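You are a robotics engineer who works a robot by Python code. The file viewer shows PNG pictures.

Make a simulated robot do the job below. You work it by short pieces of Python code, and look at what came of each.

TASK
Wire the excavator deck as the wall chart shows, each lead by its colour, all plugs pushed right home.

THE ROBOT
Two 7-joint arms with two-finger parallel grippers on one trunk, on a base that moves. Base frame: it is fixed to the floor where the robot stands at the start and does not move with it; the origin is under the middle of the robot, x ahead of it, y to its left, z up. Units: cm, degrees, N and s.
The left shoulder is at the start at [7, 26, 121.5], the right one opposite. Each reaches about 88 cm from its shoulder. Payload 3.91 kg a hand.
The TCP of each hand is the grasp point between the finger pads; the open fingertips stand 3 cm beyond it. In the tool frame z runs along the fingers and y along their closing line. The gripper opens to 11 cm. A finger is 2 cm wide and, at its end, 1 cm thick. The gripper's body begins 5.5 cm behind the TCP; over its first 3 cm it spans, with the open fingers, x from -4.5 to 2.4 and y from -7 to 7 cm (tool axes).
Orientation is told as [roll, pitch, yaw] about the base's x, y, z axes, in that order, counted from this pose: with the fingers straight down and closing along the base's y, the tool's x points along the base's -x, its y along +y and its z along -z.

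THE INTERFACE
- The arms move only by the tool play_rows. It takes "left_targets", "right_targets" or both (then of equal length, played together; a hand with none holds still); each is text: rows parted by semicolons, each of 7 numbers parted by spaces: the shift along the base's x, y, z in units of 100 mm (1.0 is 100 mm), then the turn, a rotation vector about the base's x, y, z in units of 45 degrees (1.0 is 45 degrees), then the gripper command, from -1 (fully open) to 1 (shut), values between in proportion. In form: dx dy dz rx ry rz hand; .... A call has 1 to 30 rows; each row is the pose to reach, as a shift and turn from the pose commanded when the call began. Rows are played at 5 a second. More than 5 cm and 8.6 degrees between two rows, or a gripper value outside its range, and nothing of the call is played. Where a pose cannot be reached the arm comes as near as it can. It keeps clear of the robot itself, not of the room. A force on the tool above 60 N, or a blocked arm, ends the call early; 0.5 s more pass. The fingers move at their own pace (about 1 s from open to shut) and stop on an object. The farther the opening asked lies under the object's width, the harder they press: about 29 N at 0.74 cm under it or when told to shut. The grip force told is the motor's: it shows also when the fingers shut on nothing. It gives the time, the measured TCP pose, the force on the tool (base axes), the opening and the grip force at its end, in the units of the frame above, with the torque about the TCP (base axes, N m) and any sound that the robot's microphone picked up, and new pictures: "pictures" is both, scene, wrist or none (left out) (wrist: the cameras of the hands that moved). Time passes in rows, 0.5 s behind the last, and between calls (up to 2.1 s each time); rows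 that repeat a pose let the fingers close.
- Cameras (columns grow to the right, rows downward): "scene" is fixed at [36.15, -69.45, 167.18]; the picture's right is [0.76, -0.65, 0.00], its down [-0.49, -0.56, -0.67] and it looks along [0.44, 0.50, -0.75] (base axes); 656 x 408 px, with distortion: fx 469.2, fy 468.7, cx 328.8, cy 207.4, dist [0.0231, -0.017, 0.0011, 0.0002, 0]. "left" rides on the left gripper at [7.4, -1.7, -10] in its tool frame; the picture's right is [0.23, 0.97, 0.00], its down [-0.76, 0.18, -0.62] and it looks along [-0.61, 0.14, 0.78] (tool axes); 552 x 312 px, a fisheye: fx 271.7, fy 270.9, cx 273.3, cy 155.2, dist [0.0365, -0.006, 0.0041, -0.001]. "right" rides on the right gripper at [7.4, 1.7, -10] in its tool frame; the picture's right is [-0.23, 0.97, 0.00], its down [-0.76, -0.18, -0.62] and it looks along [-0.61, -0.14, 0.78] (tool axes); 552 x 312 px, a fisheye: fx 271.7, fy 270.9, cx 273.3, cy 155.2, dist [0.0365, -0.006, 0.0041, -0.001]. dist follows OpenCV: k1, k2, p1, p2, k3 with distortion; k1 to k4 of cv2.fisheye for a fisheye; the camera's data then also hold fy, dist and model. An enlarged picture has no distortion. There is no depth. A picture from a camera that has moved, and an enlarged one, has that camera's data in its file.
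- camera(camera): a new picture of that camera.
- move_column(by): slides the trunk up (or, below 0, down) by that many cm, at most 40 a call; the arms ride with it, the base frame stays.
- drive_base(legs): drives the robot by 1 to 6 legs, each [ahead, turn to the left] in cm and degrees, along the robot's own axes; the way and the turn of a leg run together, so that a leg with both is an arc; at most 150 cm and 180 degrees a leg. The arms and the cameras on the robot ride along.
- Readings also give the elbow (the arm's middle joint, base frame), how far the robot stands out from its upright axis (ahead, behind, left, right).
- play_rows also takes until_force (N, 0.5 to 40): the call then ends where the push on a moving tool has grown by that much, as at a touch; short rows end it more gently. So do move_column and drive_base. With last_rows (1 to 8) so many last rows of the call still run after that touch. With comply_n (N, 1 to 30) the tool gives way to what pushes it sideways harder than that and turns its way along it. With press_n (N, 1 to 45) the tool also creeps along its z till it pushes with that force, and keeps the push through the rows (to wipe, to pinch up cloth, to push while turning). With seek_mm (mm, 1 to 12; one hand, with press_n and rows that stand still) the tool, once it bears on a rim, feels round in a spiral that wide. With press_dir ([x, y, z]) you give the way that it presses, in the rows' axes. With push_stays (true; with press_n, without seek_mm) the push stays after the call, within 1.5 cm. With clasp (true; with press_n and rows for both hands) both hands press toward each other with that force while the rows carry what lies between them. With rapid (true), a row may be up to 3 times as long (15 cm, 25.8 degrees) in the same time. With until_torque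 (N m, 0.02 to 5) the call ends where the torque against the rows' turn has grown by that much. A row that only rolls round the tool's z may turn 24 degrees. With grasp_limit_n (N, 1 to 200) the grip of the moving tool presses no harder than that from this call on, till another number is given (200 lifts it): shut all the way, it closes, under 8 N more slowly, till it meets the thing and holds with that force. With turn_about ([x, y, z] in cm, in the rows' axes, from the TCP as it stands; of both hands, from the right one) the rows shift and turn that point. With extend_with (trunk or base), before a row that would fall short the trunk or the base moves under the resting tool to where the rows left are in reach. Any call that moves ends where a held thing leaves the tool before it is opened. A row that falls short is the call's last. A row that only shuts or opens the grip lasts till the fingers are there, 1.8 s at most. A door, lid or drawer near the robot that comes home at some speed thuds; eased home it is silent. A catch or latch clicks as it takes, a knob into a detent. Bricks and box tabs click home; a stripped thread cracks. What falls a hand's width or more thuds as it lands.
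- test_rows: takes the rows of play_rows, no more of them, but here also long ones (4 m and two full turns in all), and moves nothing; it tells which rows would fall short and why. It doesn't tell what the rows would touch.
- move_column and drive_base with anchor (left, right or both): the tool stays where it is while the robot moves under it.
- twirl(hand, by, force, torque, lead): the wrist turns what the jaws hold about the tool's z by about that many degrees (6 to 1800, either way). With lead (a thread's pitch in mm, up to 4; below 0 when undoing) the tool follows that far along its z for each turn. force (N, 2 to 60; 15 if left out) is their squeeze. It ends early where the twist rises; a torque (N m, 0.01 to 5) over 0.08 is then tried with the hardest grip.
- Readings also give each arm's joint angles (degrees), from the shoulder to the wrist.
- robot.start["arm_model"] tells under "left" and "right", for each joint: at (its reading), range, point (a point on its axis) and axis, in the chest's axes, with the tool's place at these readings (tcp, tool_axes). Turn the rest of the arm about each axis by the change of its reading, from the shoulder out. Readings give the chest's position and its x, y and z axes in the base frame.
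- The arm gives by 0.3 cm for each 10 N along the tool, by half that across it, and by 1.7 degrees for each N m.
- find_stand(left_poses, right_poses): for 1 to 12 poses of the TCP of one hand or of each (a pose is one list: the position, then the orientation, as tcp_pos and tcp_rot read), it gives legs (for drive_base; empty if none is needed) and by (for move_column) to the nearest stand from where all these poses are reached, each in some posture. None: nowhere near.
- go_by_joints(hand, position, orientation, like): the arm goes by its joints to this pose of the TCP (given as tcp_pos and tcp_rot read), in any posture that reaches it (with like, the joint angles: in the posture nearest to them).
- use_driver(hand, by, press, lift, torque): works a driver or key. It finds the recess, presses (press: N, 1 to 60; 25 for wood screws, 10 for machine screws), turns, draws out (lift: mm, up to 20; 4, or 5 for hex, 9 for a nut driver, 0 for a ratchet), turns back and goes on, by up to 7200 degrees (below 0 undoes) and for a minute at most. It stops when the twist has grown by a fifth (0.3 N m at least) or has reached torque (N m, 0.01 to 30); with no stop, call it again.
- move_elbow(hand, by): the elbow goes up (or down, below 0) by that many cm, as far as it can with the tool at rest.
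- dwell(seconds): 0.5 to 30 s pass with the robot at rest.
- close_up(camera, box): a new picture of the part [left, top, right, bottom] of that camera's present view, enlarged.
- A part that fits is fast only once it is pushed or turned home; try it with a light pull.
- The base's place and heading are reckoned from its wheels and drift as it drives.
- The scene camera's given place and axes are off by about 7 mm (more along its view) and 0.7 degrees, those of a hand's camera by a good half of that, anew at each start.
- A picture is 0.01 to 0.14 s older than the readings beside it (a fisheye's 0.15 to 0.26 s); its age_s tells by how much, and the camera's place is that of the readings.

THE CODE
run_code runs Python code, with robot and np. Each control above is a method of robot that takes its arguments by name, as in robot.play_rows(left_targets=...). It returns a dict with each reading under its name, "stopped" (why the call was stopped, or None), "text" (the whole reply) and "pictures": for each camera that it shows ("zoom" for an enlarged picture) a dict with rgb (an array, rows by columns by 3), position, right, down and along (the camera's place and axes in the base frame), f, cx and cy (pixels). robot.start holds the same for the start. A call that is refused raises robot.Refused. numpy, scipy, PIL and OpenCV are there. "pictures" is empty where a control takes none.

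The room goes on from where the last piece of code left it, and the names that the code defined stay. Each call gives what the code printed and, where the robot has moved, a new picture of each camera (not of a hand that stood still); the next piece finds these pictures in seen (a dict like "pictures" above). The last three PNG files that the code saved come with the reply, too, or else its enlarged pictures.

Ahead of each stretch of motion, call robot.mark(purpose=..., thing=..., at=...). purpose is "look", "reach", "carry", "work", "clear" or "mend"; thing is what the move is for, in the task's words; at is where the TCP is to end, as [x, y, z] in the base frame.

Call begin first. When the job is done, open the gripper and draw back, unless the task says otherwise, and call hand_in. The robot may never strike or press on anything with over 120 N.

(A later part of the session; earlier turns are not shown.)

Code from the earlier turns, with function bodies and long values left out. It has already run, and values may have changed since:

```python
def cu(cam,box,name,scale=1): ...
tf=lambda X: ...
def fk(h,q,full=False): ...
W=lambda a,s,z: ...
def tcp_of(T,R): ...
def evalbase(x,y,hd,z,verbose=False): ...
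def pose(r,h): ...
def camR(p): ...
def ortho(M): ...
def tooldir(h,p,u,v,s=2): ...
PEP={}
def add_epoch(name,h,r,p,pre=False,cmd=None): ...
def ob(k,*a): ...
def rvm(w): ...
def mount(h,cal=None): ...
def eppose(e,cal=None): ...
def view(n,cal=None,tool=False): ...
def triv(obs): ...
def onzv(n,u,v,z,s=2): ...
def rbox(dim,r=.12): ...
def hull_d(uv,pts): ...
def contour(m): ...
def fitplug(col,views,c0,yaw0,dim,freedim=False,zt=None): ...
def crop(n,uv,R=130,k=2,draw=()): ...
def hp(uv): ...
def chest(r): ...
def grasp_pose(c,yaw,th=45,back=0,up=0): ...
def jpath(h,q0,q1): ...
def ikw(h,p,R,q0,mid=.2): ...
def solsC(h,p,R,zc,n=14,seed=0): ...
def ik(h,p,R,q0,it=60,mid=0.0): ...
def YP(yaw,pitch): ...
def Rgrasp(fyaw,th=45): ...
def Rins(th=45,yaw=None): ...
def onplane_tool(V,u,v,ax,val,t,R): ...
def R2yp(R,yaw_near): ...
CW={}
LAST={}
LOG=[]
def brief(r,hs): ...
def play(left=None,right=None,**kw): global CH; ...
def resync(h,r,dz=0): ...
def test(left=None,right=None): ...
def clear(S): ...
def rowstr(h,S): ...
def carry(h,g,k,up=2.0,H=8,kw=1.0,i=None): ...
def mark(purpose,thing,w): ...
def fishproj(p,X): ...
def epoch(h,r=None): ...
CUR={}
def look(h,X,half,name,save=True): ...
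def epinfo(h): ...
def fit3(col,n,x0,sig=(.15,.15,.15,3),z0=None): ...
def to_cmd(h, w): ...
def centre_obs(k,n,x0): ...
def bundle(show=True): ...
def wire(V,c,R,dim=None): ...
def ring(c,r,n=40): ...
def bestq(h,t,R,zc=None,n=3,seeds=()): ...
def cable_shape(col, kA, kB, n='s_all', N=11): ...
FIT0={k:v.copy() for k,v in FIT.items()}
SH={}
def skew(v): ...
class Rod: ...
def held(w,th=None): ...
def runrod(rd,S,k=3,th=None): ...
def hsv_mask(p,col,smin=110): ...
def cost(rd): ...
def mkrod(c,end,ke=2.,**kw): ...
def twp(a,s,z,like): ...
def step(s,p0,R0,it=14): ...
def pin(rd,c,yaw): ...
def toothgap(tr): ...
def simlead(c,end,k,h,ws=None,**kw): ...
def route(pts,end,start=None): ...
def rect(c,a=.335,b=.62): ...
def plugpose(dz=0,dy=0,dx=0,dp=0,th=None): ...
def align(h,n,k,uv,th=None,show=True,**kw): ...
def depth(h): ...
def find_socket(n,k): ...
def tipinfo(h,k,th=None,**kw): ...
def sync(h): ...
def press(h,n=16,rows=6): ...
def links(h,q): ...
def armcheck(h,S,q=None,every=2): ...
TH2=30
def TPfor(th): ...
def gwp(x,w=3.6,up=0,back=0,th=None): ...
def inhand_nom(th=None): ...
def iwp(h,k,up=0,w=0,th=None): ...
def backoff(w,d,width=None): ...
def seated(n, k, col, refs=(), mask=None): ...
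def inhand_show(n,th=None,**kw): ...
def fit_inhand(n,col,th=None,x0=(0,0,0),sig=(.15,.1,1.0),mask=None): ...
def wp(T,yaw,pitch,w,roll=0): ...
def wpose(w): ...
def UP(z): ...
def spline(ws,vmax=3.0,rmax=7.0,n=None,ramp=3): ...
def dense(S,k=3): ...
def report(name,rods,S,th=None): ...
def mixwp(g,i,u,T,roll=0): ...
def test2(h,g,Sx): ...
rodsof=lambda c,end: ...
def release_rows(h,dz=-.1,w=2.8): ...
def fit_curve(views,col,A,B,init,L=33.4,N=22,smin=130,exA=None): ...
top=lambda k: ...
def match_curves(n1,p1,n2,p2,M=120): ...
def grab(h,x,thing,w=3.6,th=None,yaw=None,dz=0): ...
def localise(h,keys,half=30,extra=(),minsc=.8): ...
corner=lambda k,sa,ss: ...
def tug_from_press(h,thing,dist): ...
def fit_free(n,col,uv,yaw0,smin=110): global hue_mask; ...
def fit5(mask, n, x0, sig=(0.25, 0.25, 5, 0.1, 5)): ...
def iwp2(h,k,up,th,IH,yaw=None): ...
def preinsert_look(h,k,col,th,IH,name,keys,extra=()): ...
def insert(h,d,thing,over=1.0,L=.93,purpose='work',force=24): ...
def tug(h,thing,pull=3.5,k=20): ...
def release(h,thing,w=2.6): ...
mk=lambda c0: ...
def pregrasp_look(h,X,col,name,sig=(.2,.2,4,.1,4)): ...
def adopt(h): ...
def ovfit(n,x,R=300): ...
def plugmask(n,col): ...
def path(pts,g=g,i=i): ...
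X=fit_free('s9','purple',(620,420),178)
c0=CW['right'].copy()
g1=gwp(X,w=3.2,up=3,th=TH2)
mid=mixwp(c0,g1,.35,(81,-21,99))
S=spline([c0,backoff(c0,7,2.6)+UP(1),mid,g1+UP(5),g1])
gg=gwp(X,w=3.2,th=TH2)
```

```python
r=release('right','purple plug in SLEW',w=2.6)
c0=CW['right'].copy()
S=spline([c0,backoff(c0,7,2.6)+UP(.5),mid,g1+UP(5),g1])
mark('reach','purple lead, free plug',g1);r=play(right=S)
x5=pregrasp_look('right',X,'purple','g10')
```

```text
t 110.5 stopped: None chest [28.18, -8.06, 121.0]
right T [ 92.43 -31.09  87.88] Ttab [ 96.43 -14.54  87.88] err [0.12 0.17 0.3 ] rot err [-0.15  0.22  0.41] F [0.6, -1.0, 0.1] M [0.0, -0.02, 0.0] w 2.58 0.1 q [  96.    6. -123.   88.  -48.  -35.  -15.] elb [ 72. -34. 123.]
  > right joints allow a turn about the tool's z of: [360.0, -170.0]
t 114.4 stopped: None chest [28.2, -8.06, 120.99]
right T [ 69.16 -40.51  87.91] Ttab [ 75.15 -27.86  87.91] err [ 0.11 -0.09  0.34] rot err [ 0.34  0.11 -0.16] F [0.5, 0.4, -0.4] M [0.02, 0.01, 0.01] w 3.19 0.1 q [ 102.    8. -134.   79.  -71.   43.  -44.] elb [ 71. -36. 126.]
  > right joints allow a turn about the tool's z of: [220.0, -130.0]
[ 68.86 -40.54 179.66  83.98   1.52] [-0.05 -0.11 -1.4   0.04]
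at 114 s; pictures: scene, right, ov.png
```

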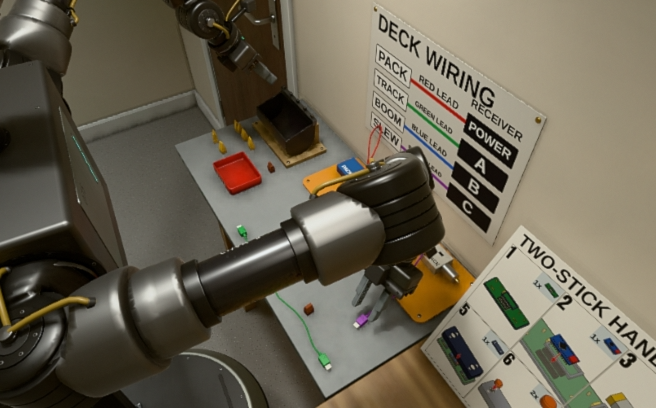

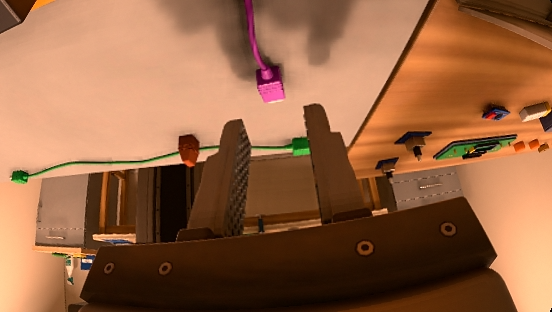

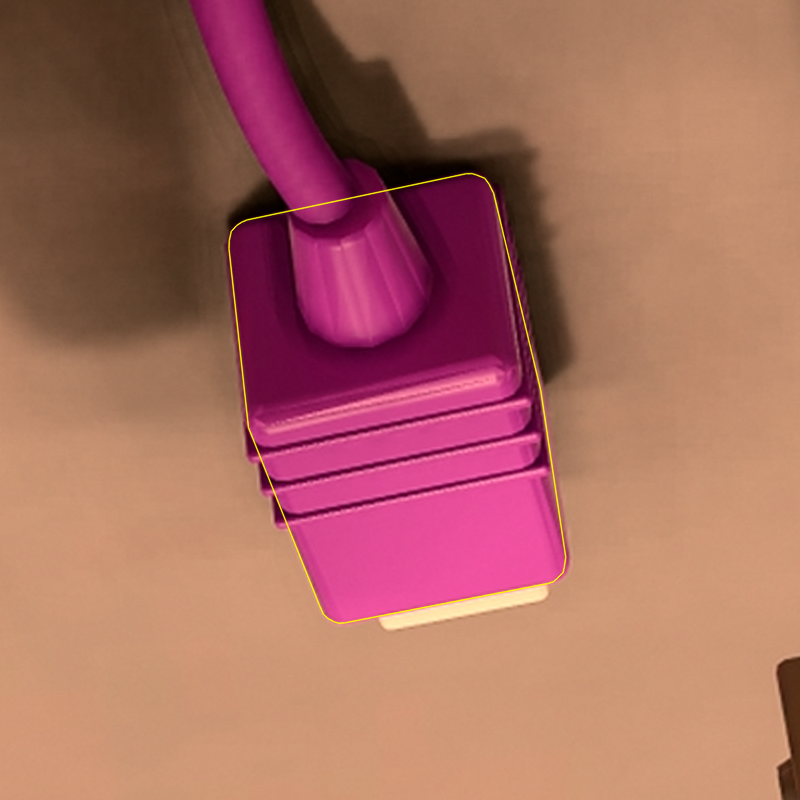

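```python
r=grab('right',x5[:4],'purple lead, second plug',w=3.2,th=TH2)
e=epoch('right');t,R=eppose(e);look('right',t+3*R[:,2],50,'h10',False)
IH=fit_inhand('h10','purple',TH2,x0=(0,0,0),mask=plugmask('h10','purple'));inhand_show('h10',th=TH2,**IH)
cu('left',[420,40,552,190],'l10',2)
```

```text
t 116.9 stopped: None chest [28.19, -8.06, 120.99]
right T [ 68.87 -40.25  84.59] Ttab [ 74.83 -27.66  84.59] err [-0.12  0.28 -0.03] rot err [-0.   -0.1   0.14] F [0.7, -0.6, 0.1] M [0.03, 0.0, -0.02] w 1.29 29.2 q [  98.    8. -134.   77.  -69.   41.  -42.] elb [ 71. -36. 124.]
  > left_mean force: [0.33, -0.1, -0.4]
  > right_mean force: [0.39, -0.29, 0.23]
  > right joints allow a turn about the tool's z of: [220.0, -130.0]
in hand dx,dz,dp [0.06 0.01 0.28]
l10 506.3 -301.6 403.7 (552, 552, 3)
at 117 s; pictures: scene, right, ih.png, l10.png
```

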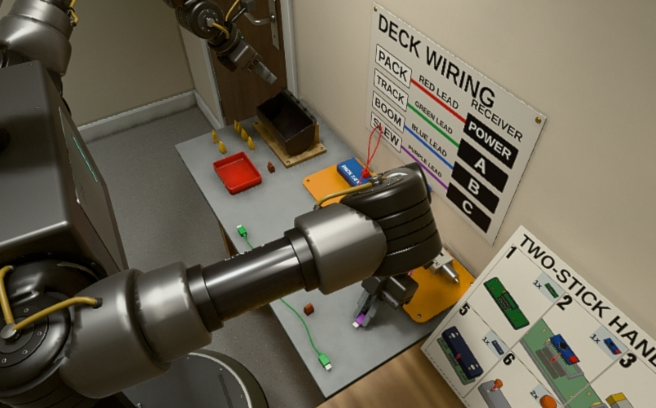

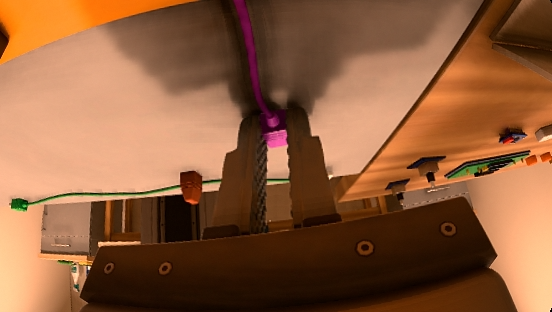

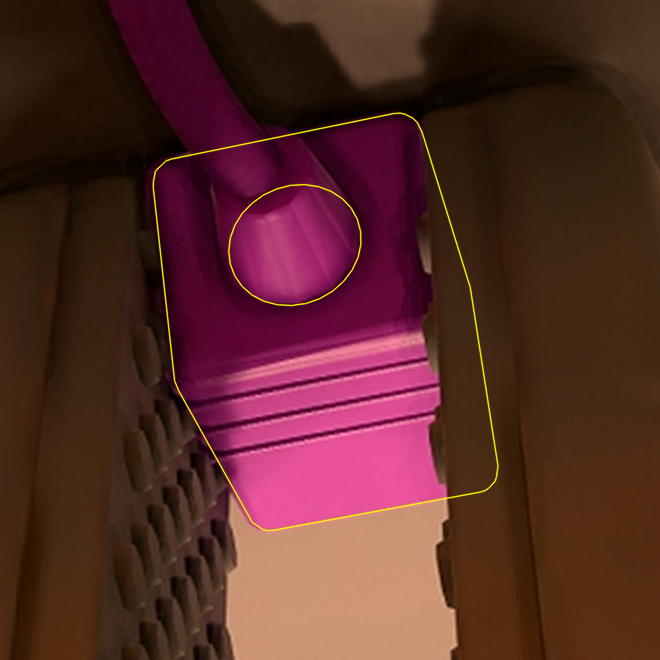

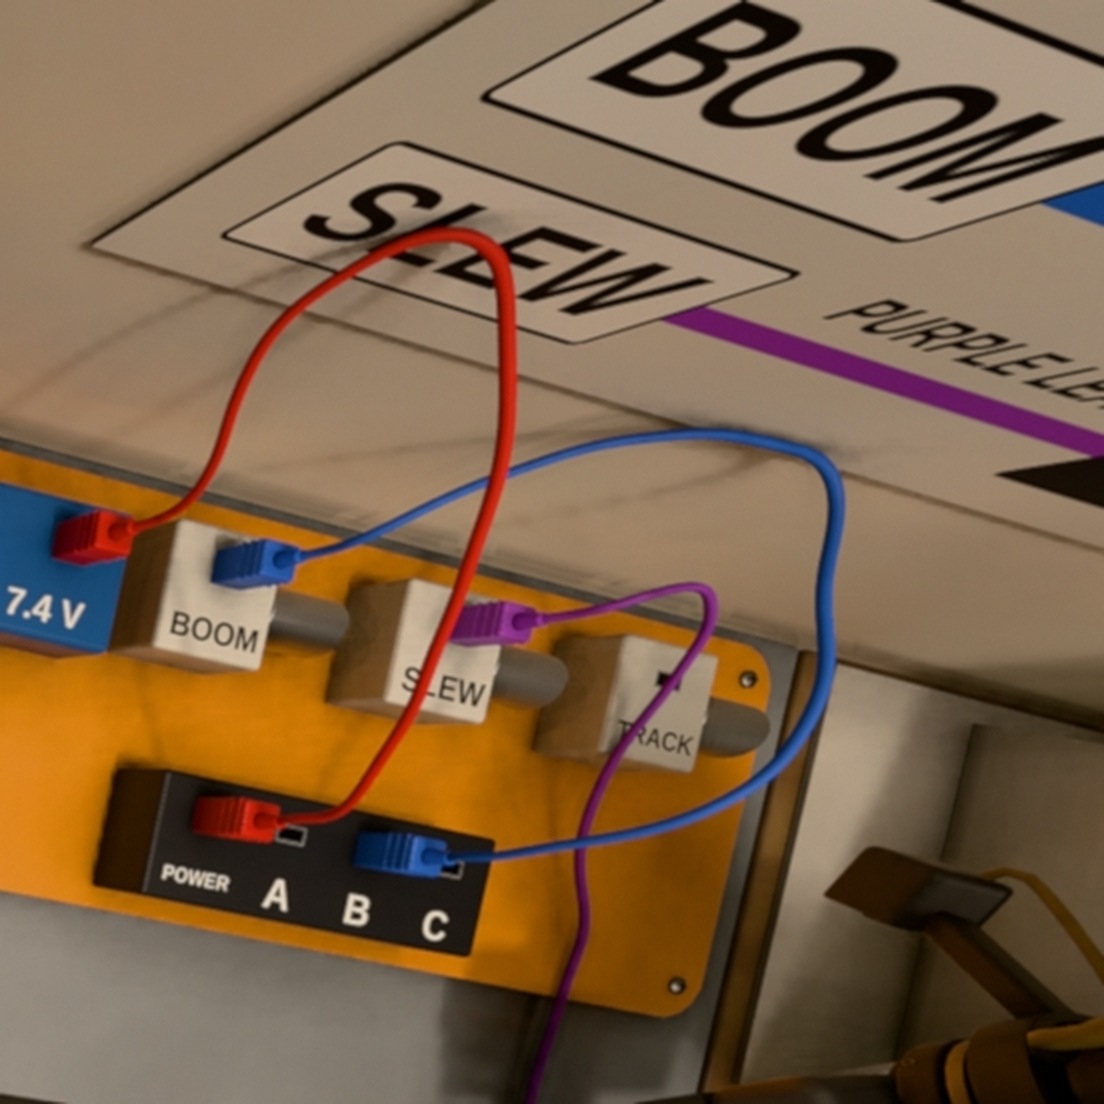

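```python
adopt('right');g=CW['right'].copy();i=iwp2('right','C',3.3,TH2,IH)
S=spline([g,g+UP(6),mixwp(g,i,.5,(78,-24,96)),twp(85,-19,93.5,i),i],vmax=2.6,rmax=6.8);print(len(S));test(right=S);armcheck('right',S)
h_=i-UP(3.3);armcheck('right',np.array([i,h_]));test(right=np.array([i,h_,h_-UP(1)]))
```

```text
axis [-0.  0. -1.] finger corner above the rim at home 0.32
18
every row is in reach
  T [ 74.8 -27.7  85.2] [180. -30.   0.   0.] hand a<90.8 s -34.2..-19.4 z>84.7 arm a<91.1 z>95.0 [  99.    9. -133.   78.  -70.   40.  -43.] 0.0
  T [ 75.1 -27.4  88.3] [179. -26.   0.   0.] hand a<90.5 s -34.0..-19.2 z>87.8 arm a<90.2 z>98.6 [ 103.   12. -130.   84.  -71.   38.  -39.] 0.0
  T [ 76.2 -26.3  91.7] [178. -13.   0.   0.] hand a<89.3 s -33.2..-18.6 z>91.4 arm a<86.6 z>103.2 [ 108.   19. -122.   98.  -68.   25.  -27.] 0.0
  T [ 77.4 -25.1  93.2] [176.   0.   0.   0.] hand a<87.5 s -32.3..-17.8 z>93.2 arm a<82.8 z>105.2 [ 110.   23. -119.  109.  -65.   11.  -17.] 0.0
  T [ 78.8 -23.8  94. ] [175.  14.   0.   0.] hand a<85.3 s -31.2..-16.8 z>93.7 arm a<79.4 z>105.5 [ 111.   24. -117.  118.  -63.   -5.   -9.] 0.0
  T [ 80.4 -22.5  94.2] [174.  27.   0.   0.] hand a<83.1 s -29.9..-15.6 z>93.8 arm a<77.4 z>104.4 [ 109.   22. -118.  124.  -64.  -23.    0.] 0.0
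  T [ 82.4 -20.9  94. ] [172.  40.   0.   0.] hand a<83.2 s -28.3..-14.1 z>93.4 arm a<76.6 z>102.1 [ 107.   17. -121.  127.  -67.  -42.   11.] 0.0
  T [ 84.9 -18.9  93.1] [171.  54.   0.   0.] hand a<85.6 s -26.0..-12.0 z>92.3 arm a<78.6 z>98.3 [ 103.    6. -127.  123.  -76.  -58.   30.] 0.0
  T [ 87.2 -17.1  91.8] [170.  60.   0.   0.] hand a<87.7 s -24.1..-10.1 z>90.9 arm a<79.2 z>95.6 [  99.    0. -130.  116.  -79.  -64.   35.] 0.0
  T [ 87.6 -16.7  91.5] [170.  60.   0.   0.] hand a<88.1 s -23.7..-9.7 z>90.6 arm a<79.2 z>95.3 [  98.    0. -130.  115.  -78.  -64.   33.] 0.0
  T [ 87.6 -16.7  91.5] [170.  60.   0.   0.] hand a<88.1 s -23.7..-9.7 z>90.6 arm a<79.3 z>95.3 [  97.    2. -128.  114.  -79.  -65.   31.] 0.0
  T [ 87.6 -16.7  88.2] [170.  60.   0.   0.] hand a<88.1 s -23.7..-9.7 z>87.3 arm a<79.3 z>92.0 [  92.    3. -128.  111.  -75.  -68.   25.] 0.0
every row is in reach
at 117 s; pictures: scene
```

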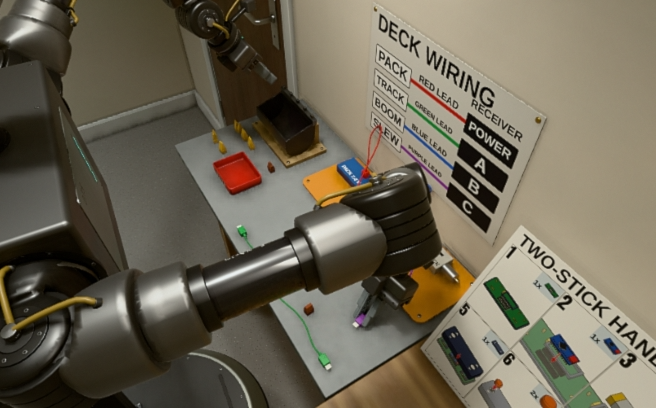

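```python
mark('carry','purple lead, plug to C',i);r=play(right=S)
d,I2=preinsert_look('right','C','purple',TH2,IH,'p10',['C','A','TRACK'])
```

```text
t 120.9 stopped: None chest [27.99, -8.22, 120.78]
right T [ 83.38 -31.87  91.6 ] Ttab [ 87.65 -16.88  91.6 ] err [ 0.04 -0.21  0.14] rot err [ 0.1   0.01 -0.01] F [-0.6, -0.1, -0.7] M [0.0, -0.03, -0.04] w 1.29 29.3 q [ 100.   -1. -132.  115.  -76.  -63.   34.] elb [ 72. -30. 125.]
  > right joints allow a turn about the tool's z of: [140.0, -210.0]
  not seen C 0.32
localised by ['A', 'TRACK'] shift [-0.07 -0.06 -0.03  0.15  0.07 -0.29] res(cm) [-0.01 -0.01  0.01  0.01]
in hand dx,dz,dp [ 0.06 -0.01  0.27]
socket vs map [0. 0. 0.] tip - socket [-0.09 -0.22  2.42] axis [-0.  0. -1.] wide [-0. -1. -0.]
at 121 s; pictures: scene, right, p10.png, ov.png
```

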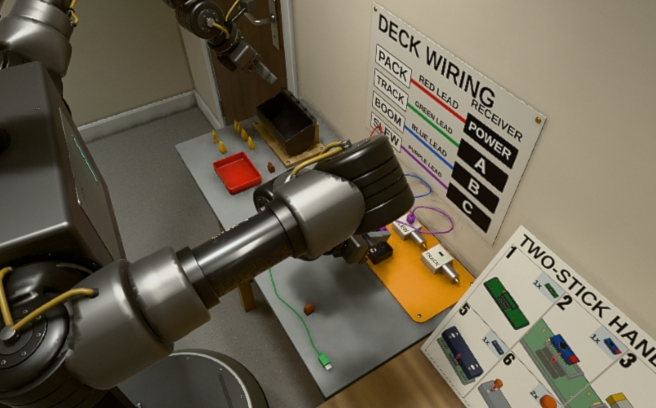

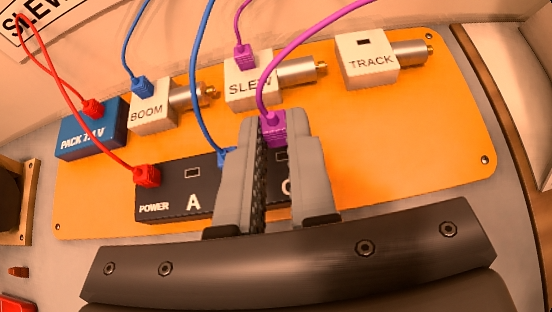

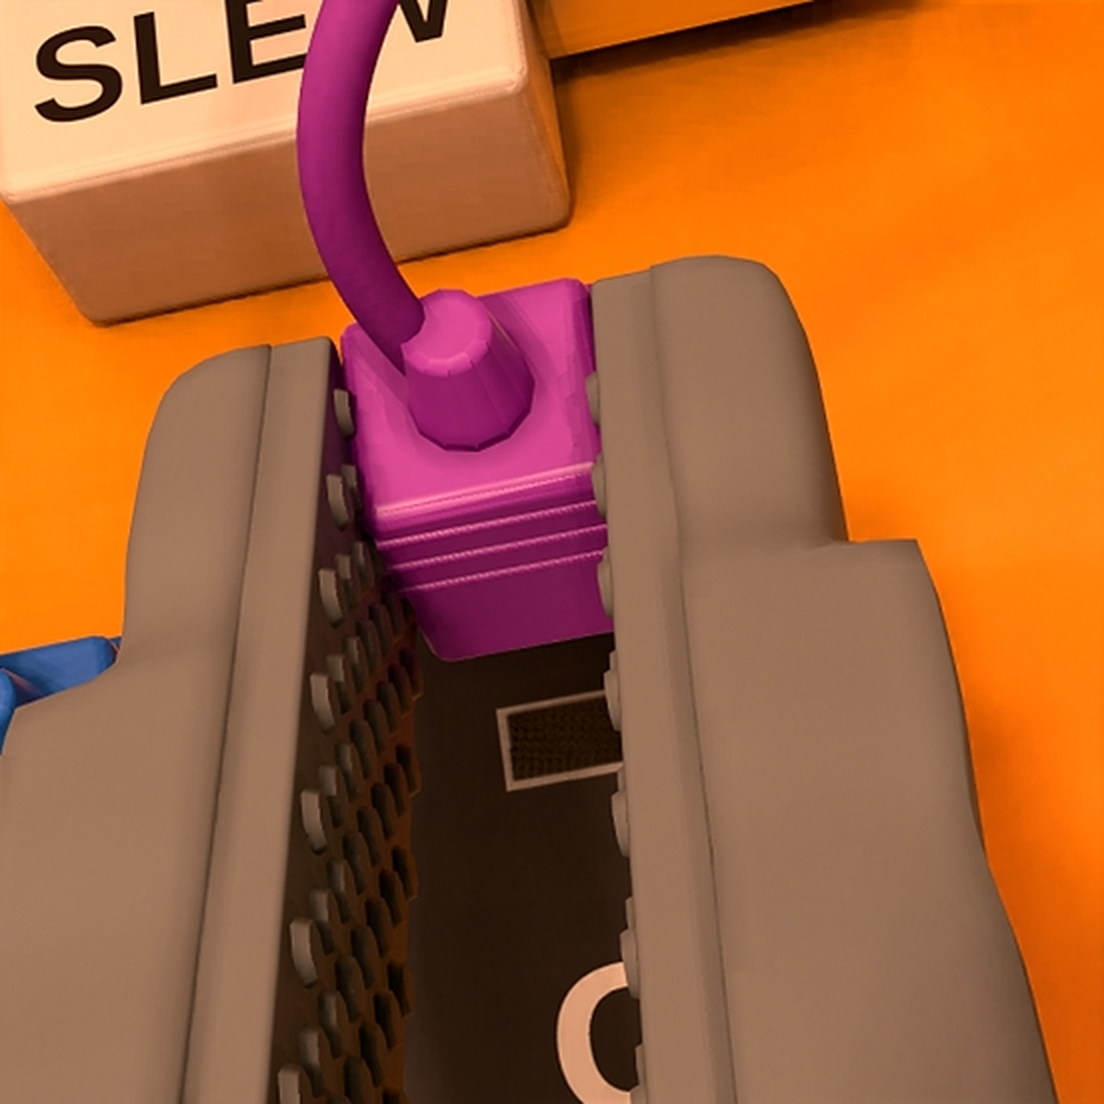

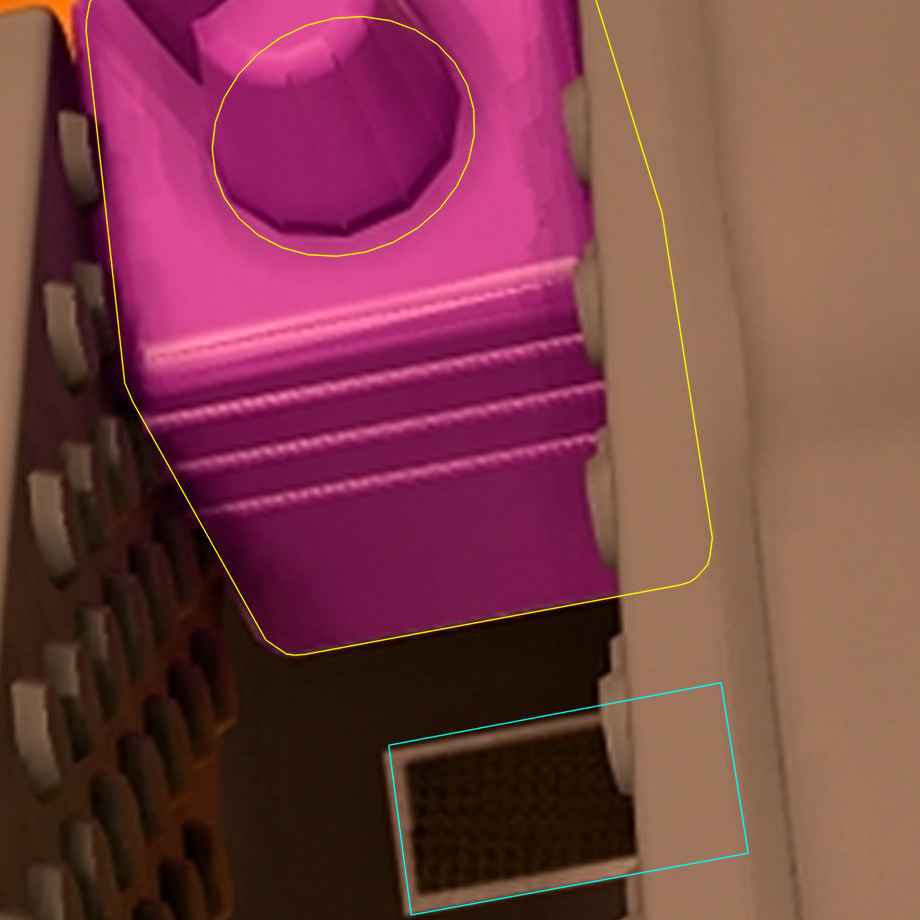

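```python
localise('right',['A','TRACK'],extra=[('p10',(497,709),corner('C',1,1)),('p10',(507,792),corner('C',-1,1))])
d=tipinfo('right','C',th=TH2,**IH);d[1]+=.02
assert abs(d[0]+.09)<.1 and abs(d[1]+.22)<.1
r=insert('right',d,'purple lead, plug into C',over=.9,force=22)
e=epoch('right');localise('right',['A','TRACK']);t,R=eppose(e);look('right',t+3*R[:,2]-[0,0,.5],55,'q10')
d=tipinfo('right','C',th=TH2,**IH);inhand_show('q10',th=TH2,**IH)
```

```text
localised by ['A', 'TRACK', 'x', 'x'] shift [-0.06 -0.08 -0.02  0.22  0.11 -0.23] res(cm) [-0.01 -0.    0.01  0.01 -0.   -0.01  0.01  0.  ]
tip - socket [-0.08 -0.24  2.42]  body front above the rim 3.35 axis [-0.  0. -1.]
t 124.9 stopped: None chest [27.77, -8.02, 120.94]
right T [ 83.15 -31.71  88.04] Ttab [ 87.39 -16.77  88.04] err [-0.19 -0.02  0.79] rot err [-0.49 -1.02  0.14] F [-6.0, -1.4, 20.1] M [-0.11, -0.37, -0.08] w 1.29 29.3 q [  95.   -2. -135.  110.  -72.  -67.   30.] elb [ 72. -29. 122.]
  > left_mean force: [0.02, -0.02, -0.54]
  > right_mean force: [-5.8, -1.79, 20.17]
  > right joints allow a turn about the tool's z of: [360.0, -210.0]
  > heard: snap
from home (a,s,z): [-0.33 -0.1  -0.2 ]
localised by ['A', 'TRACK'] shift [ 0.2   0.12 -0.    0.06  0.01 -0.03] res(cm) [-0. -0. -0.  0.]
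tip - socket [ 0.1   0.05 -1.09]  body front above the rim -0.16 axis [ 0.02  0.   -1.  ]
at 125 s; pictures: scene, right, q10.png, ih.png
```

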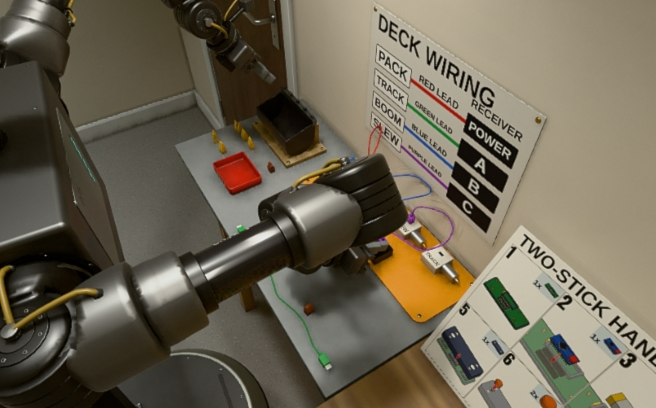

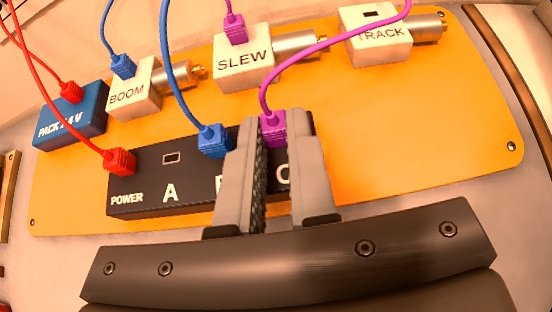

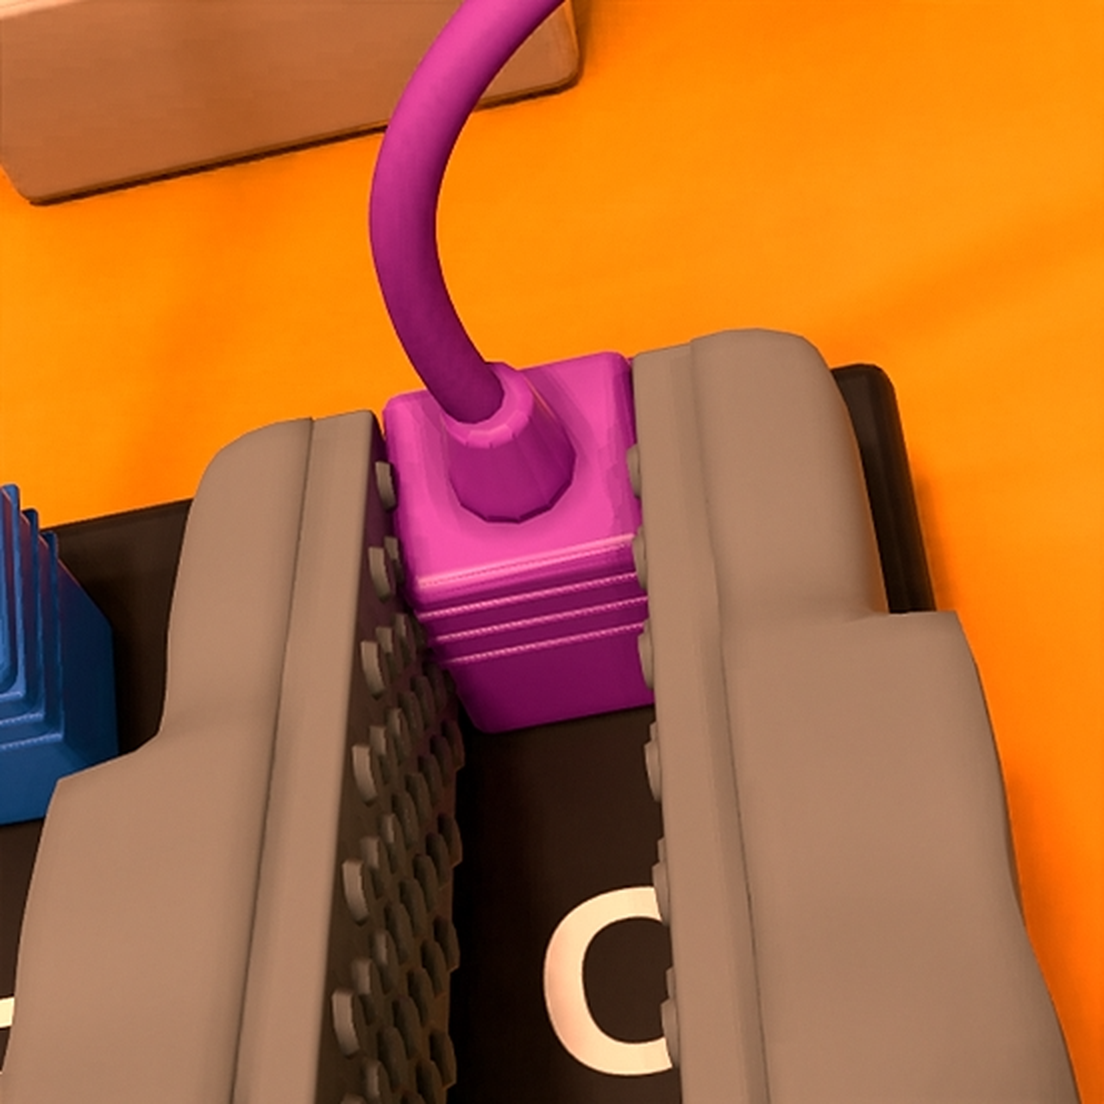

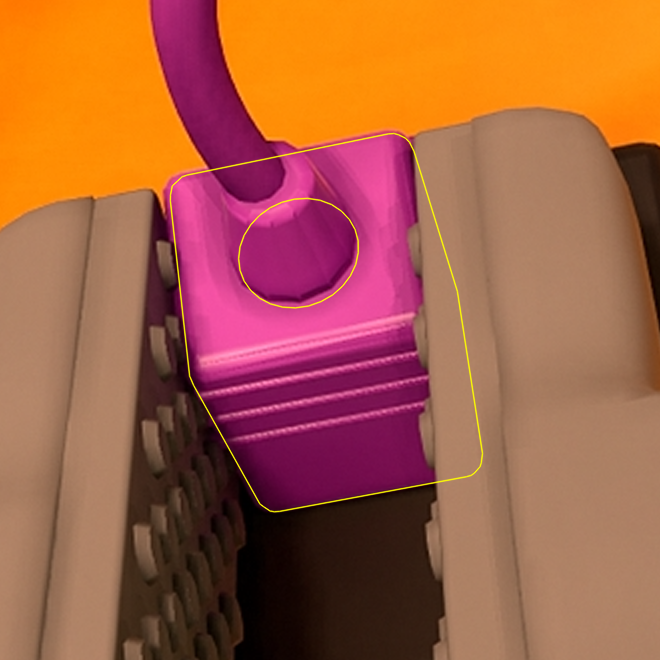

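```python
import re
for T in LOG[-32:]:
    g_=lambda k:(re.search(k+r': (.*)',T) or [0,''])[1]
    print(g_('t'),'|',g_('right_tcp_pos'),g_('right_tcp_rot'),g_('right_ft_force'),g_('right_mean force'),g_('right_width'),g_('heard'),g_('stopped')[:30])
```

```text
32.8 | [64.2, -51.6, 109.01] [0.1, 0.0, -14.9] [0.0, 0.3, -0.5]  10.99  
35.1 | [64.19, -51.63, 109.0] [0.1, 0.0, -14.9] [0.2, -0.3, 0.3] [-0.16, -0.52, -0.12] 10.99  
39.5 | [64.2, -51.63, 109.0] [0.1, 0.0, -14.9] [0.9, 0.4, 0.8]  10.99  
43.7 | [64.06, -51.65, 108.91] [0.1, 0.0, -14.9] [0.2, -0.7, -0.2]  10.99 snap 
44.6 | [64.07, -51.56, 108.89] [0.1, 0.1, -14.9] [0.3, 0.1, 0.4] [0.15, -0.45, -0.08] 10.99  
45.7 | [64.1, -51.57, 108.87] [0.1, 0.1, -14.9] [0.0, -0.9, -0.4]  10.99  
48.1 | [64.05, -51.52, 109.03] [0.1, 0.0, -14.9] [-0.9, -0.1, -0.2]  10.99  
52.9 | [65.4, -2.0, 90.03] [-0.1, -47.1, 85.6] [0.0, 0.3, 0.0]  3.61  
55.3 | [65.32, -1.56, 86.92] [-0.1, -47.1, 85.6] [0.6, 0.4, 0.2] [-0.05, 0.34, -0.05] 1.31  
61.4 | [91.97, -20.75, 93.35] [-0.3, 42.9, 170.1] [0.4, 0.4, -0.2]  1.31  
65.5 | [91.99, -20.77, 90.22] [-0.1, 44.0, 169.9] [0.7, -0.8, 16.0]  1.31 snap 
66.8 | [92.06, -20.75, 90.21] [0.1, 42.5, 170.2] [3.8, 0.4, -6.8] [3.54, 0.22, -6.86] 1.31  
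67.9 | [91.8, -20.69, 90.38] [0.0, 42.5, 170.2] [-0.2, 0.0, -0.1]  2.79  
71.8 | [73.69, -34.87, 90.21] [-0.1, -30.0, -173.4] [0.2, -0.2, -0.2]  3.6  
74.3 | [73.91, -35.03, 87.25] [-0.4, -30.0, -173.9] [0.0, -0.4, -1.1] [0.64, -0.06, -0.5] 1.3  
78.2 | [81.74, -27.72, 93.33] [-0.1, 53.6, 169.7] [-0.2, -0.1, -0.5]  1.29  
82.2 | [81.66, -27.69, 90.1] [0.4, 54.2, 170.4] [0.0, -0.2, 3.7]  1.29 snap 
83.7 | [81.55, -27.76, 90.26] [-0.1, 53.8, 169.9] [0.5, -0.7, 1.2]  1.29  
84.9 | [81.57, -27.81, 91.21] [0.0, 53.5, 170.0] [-0.7, 0.6, 0.9]  1.29 pop 
88.5 | [81.55, -27.62, 89.94] [0.4, 54.9, 170.2] [-4.3, -0.9, 3.2] [-4.37, -3.61, 22.83] 1.29 snap 
89.5 | [81.58, -27.63, 89.97] [0.5, 54.4, 170.3] [-4.6, -0.9, -2.0] [-4.68, -0.07, -1.38] 1.29  
90.5 | [81.77, -27.53, 90.04] [0.3, 55.0, 170.3] [-1.2, -0.7, 0.5]  2.61  
95.7 | [67.97, -7.18, 89.82] [0.2, -45.7, 82.8] [-0.1, 0.3, -0.6]  2.98  
98.1 | [67.87, -6.53, 86.71] [-0.2, -47.2, 83.4] [-1.5, -1.4, 8.2] [-1.55, -2.42, 8.03] 1.28  
104.2 | [90.32, -30.79, 92.96] [-0.2, 43.4, 169.5] [0.2, 0.6, 0.3]  1.28  
108.1 | [90.25, -30.82, 89.93] [-0.4, 44.1, 169.4] [-1.2, -0.5, 11.8] [-1.53, -0.75, 11.48] 1.28 snap 
109.4 | [90.3, -30.84, 89.96] [0.0, 43.2, 170.1] [-1.9, -0.3, -4.7] [-1.01, -0.53, -4.33] 1.28  
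110.5 | [90.41, -30.74, 90.07] [0.0, 43.2, 170.1] [0.6, -1.0, 0.1]  2.58  
114.4 | [70.66, -40.5, 90.51] [-0.4, -30.1, -178.9] [0.5, 0.4, -0.4]  3.19  
116.9 | [70.37, -40.26, 87.19] [0.0, -29.9, 179.8] [0.7, -0.6, 0.1] [0.39, -0.29, 0.23] 1.29  
120.9 | [80.83, -31.42, 93.11] [-0.2, 59.7, 169.8] [-0.6, -0.1, -0.7]  1.29  
124.9 | [80.57, -31.25, 89.51] [0.1, 60.7, 170.0] [-6.0, -1.4, 20.1] [-5.8, -1.79, 20.17] 1.29 snap
at 125 s; pictures: none, as the robot has not moved
```

```python
r=tug('right','purple plug in C',pull=3.3,k=28.5)
cu('scene',[200,200,400,390],'s10w',2)
```

```text
t 126.2 stopped: None chest [28.04, -8.18, 120.93]
right T [ 83.36 -31.65  88.21] Ttab [ 87.6  -16.67  88.21] err [0.03 0.04 0.13] rot err [-0.48  0.2   0.2 ] F [-3.8, -0.9, 0.9] M [0.02, 0.04, 0.0] w 1.29 29.2 q [  96.   -2. -134.  111.  -72.  -66.   29.] elb [ 72. -30. 123.]
  > left_mean force: [0.38, 0.21, -0.16]
  > right_mean force: [-3.56, 0.19, 1.16]
  > right joints allow a turn about the tool's z of: [360.0, -210.0]
from home (a,s,z): [-0.13 -0.   -0.03]
s10w 1019.7 390.4 16.0 (412, 656, 3)
at 126 s; pictures: scene, s10w.png
```

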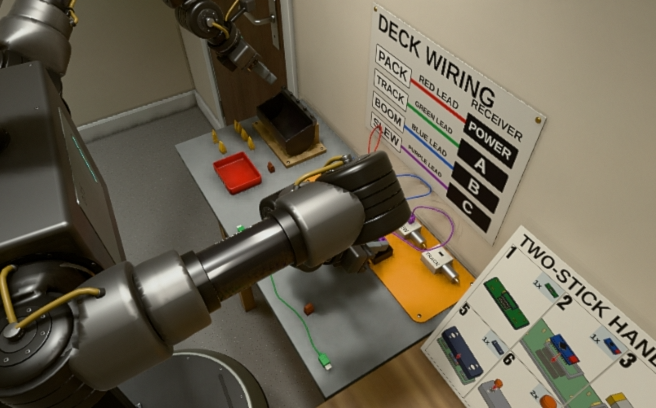

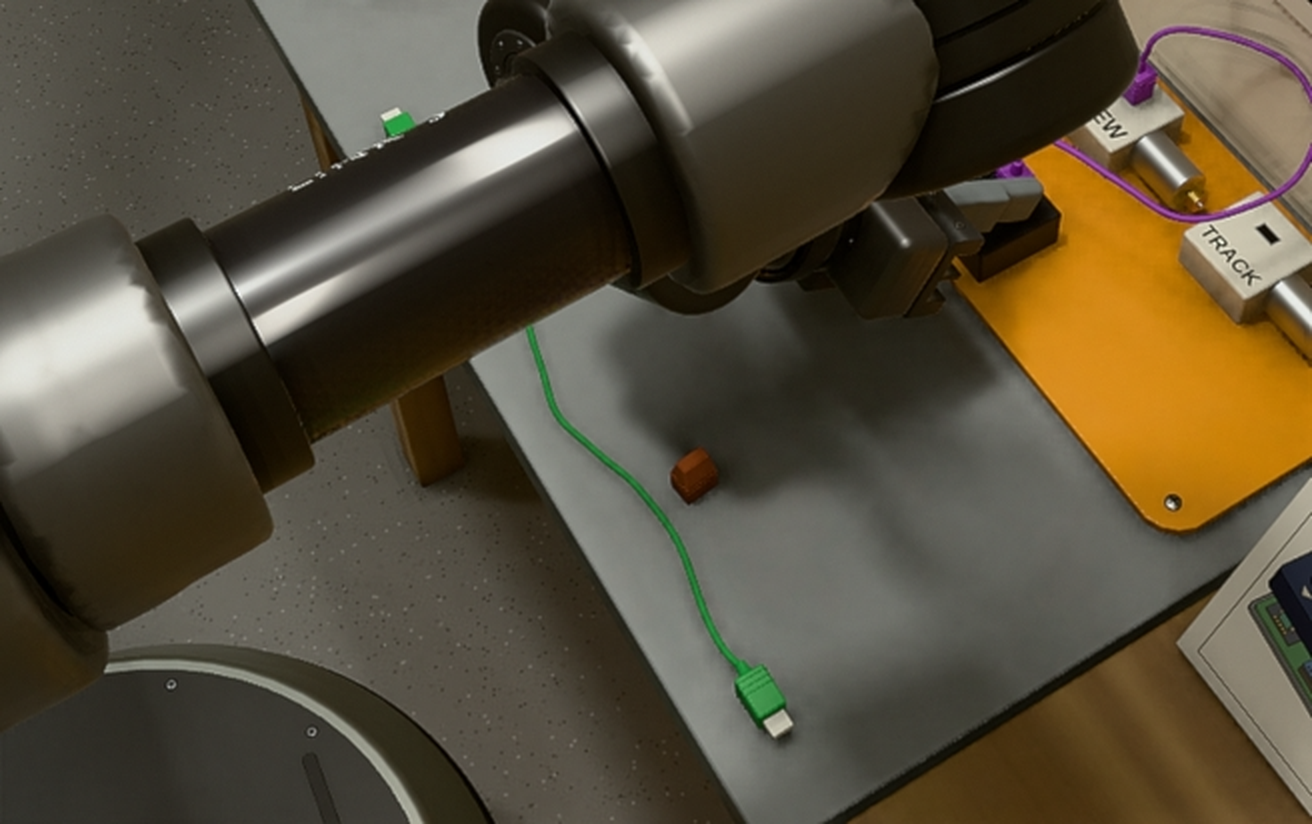

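```python
S=np.array([CW['right']+UP(.19*u) for u in(.6,1,1,1)]);r=play(right=S);depth('right')
e=epoch('right');localise('right',['A','TRACK']);d=tipinfo('right','C',th=TH2,**IH)
cu('left',[420,40,552,190],'l11',2)
```

```text
t 127.1 stopped: None chest [28.07, -8.22, 120.93]
right T [ 83.37 -31.64  88.21] Ttab [ 87.6  -16.66  88.21] err [ 0.03  0.05 -0.05] rot err [-0.62  0.32  0.04] F [-3.9, -2.6, -1.1] M [-0.06, 0.16, -0.09] w 1.29 28.8 q [  96.   -2. -134.  111.  -72.  -65.   30.] elb [ 72. -30. 123.]
  > left_mean force: [-0.01, 0.32, 0.0]
  > right_mean force: [-3.81, -2.22, -2.42]
  > right joints allow a turn about the tool's z of: [360.0, -210.0]
from home (a,s,z): [-0.13  0.01 -0.03]
localised by ['A', 'TRACK'] shift [ 0.08  0.01 -0.13  0.06  0.03 -0.05] res(cm) [-0. -0.  0.  0.]
tip - socket [ 0.08  0.05 -1.09]  body front above the rim -0.16 axis [-0.01 -0.01 -1.  ]
l11 506.3 -301.6 403.7 (552, 552, 3)
at 127 s; pictures: scene, l11.png
```

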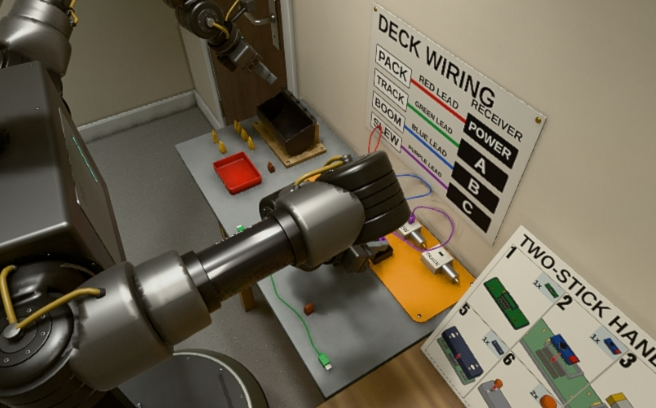

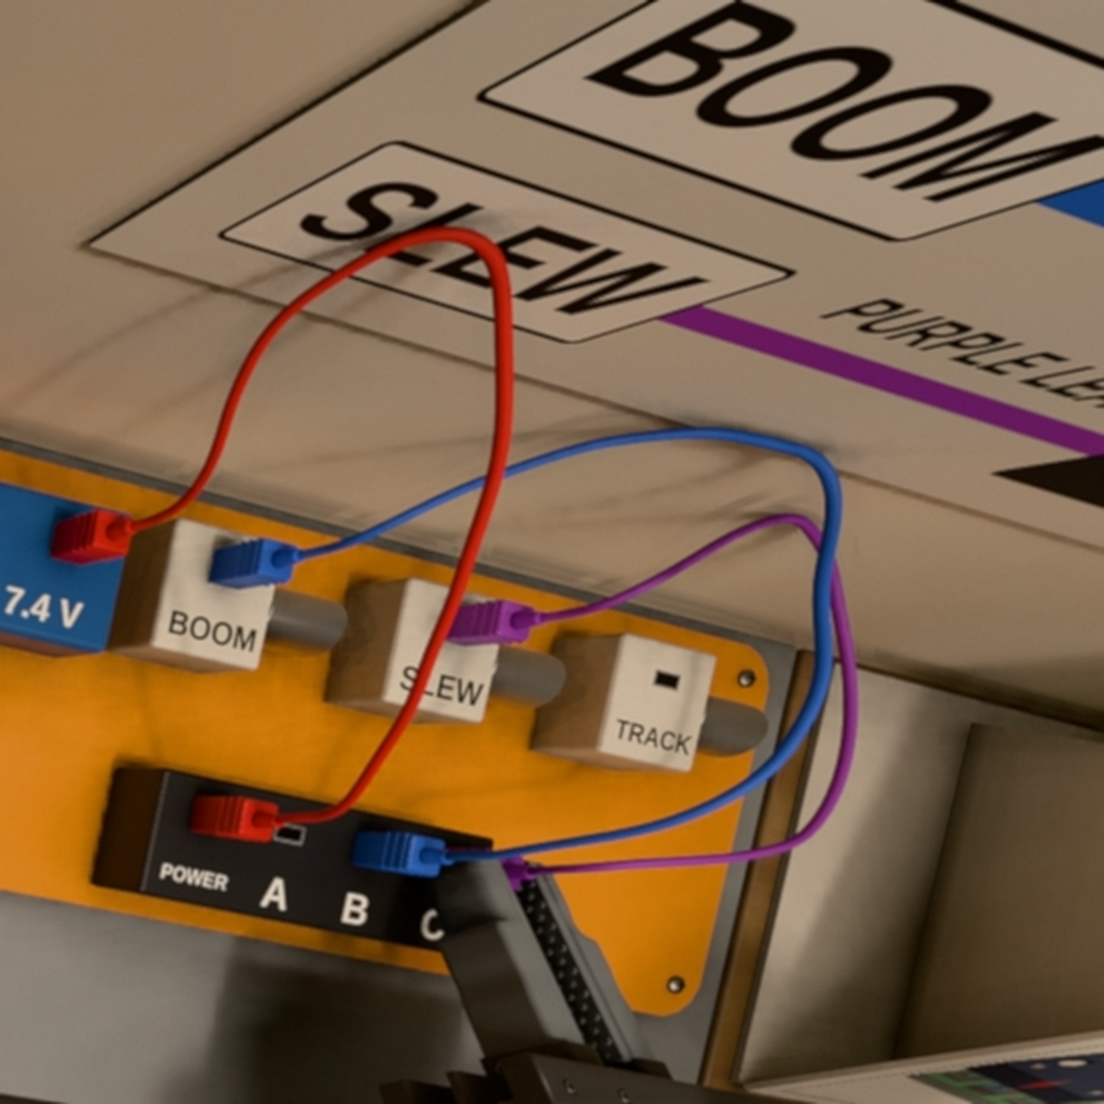

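```python
print(FIT0['gL'],FIT0['gR']); print(SH['green'].round(1)[::3])
print('l10' in PEP, [k for k in PEP if k.startswith('l')], CUR['left'][0])
cu('scene',[370,160,490,280],'s11',2)
```

```text
[64.38 -7.09 79.87 83.94  1.96  1.38  1.33] [ 58.47 -41.53 -99.78  83.85   1.97   1.37   1.35]
[[ 64.8 -29.8  84.6]
 [ 65.3 -20.7  84.6]
 [ 64.3 -11.7  84.6]
 [ 65.   -2.8  84.6]]
False ['l_deck', 'l_pl', 'l_pr', 'l2_a', 'l2_b', 'l2_f1', 'l2_f2', 'l5', 'l8'] L30
s11 1607.9 -18.1 162.6 (412, 656, 3)
at 127 s; pictures: s11.png
```

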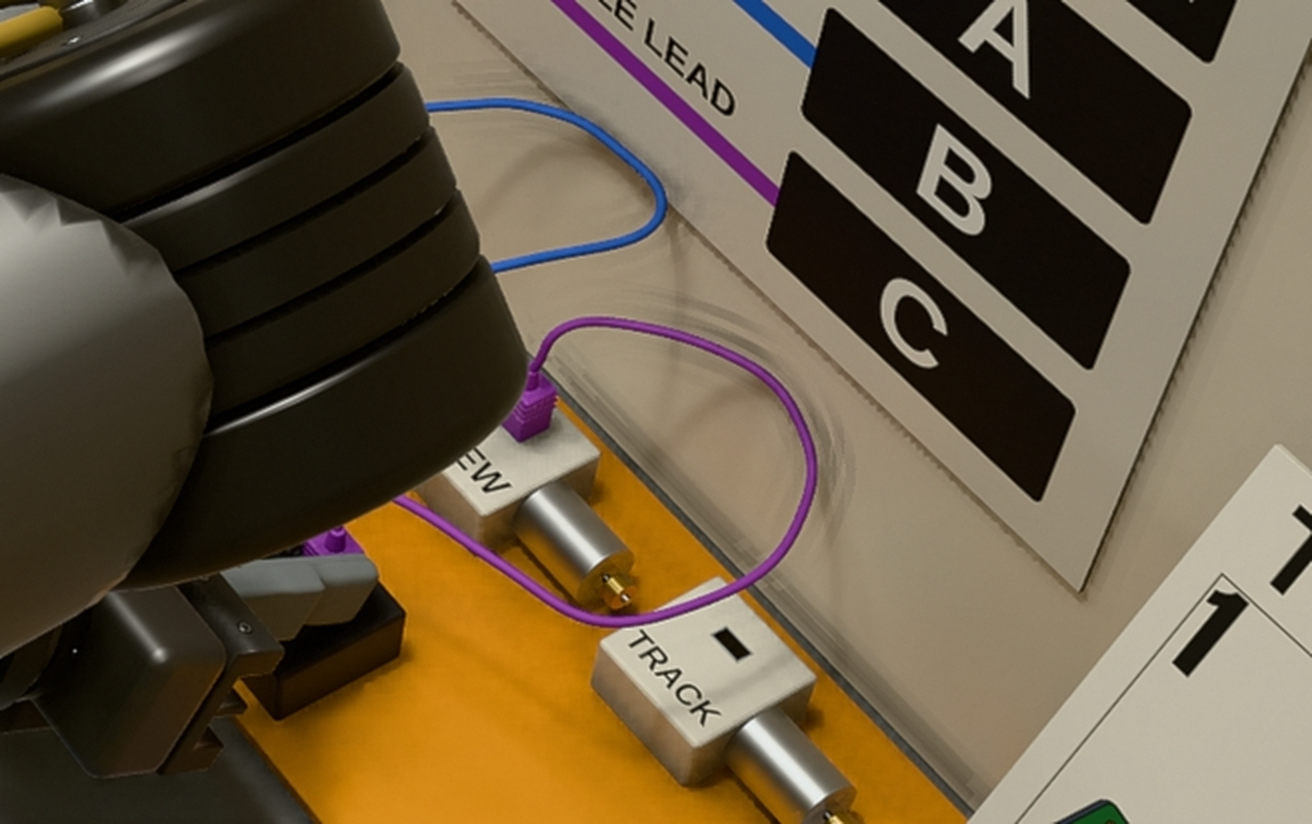

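```python
e=epoch('left',LAST['right']);PEP['l11']=e
p1=[(537,368),(548,343),(570,325),(600,321),(650,328),(700,341),(750,366),(785,396),(806,436),(812,475),(803,520),(780,555),(745,582),(700,602),(650,617),(610,622),(580,614),(540,593),(490,558),(440,524),(398,498)]
p2=[(535,620),(570,617),(610,604),(660,579),(710,549),(760,526),(790,519),(812,530),(830,570),(843,625),(851,690),(849,750),(838,795),(815,830),(785,848),(740,856),(680,860),(620,863),(575,866)]
P=match_curves('s11',p1,'l11',p2);print(P[::7].round(1));PURP=P
look('right',W(95,-24,90),90,'r11')
```

```text
[[ 96.5 -14.7  89.5]
 [ 96.5 -15.   90.6]
 [ 97.1 -15.2  91.7]
 [ 98.  -15.9  92.2]
 [ 99.  -17.1  92.3]
 [ 99.9 -18.4  92.3]
 [100.5 -19.8  92.2]
 [100.7 -21.4  91.9]
 [100.1 -22.9  91.6]
 [ 98.9 -24.3  91.4]
 [ 97.2 -25.2  91.3]
 [ 95.5 -25.5  91.5]
 [ 93.7 -25.5  91.8]
 [ 92.1 -25.2  91.9]
 [ 90.7 -24.5  91.9]
 [ 89.9 -23.3  92.1]
 [ 89.5 -21.9  92.3]
 [ 89.  -20.4  92.3]
 [ 88.7 -18.8  92.2]
 [ 88.5 -17.8  91.6]
 [ 88.5 -17.4  90.8]]
at 127 s; pictures: r11.png
```

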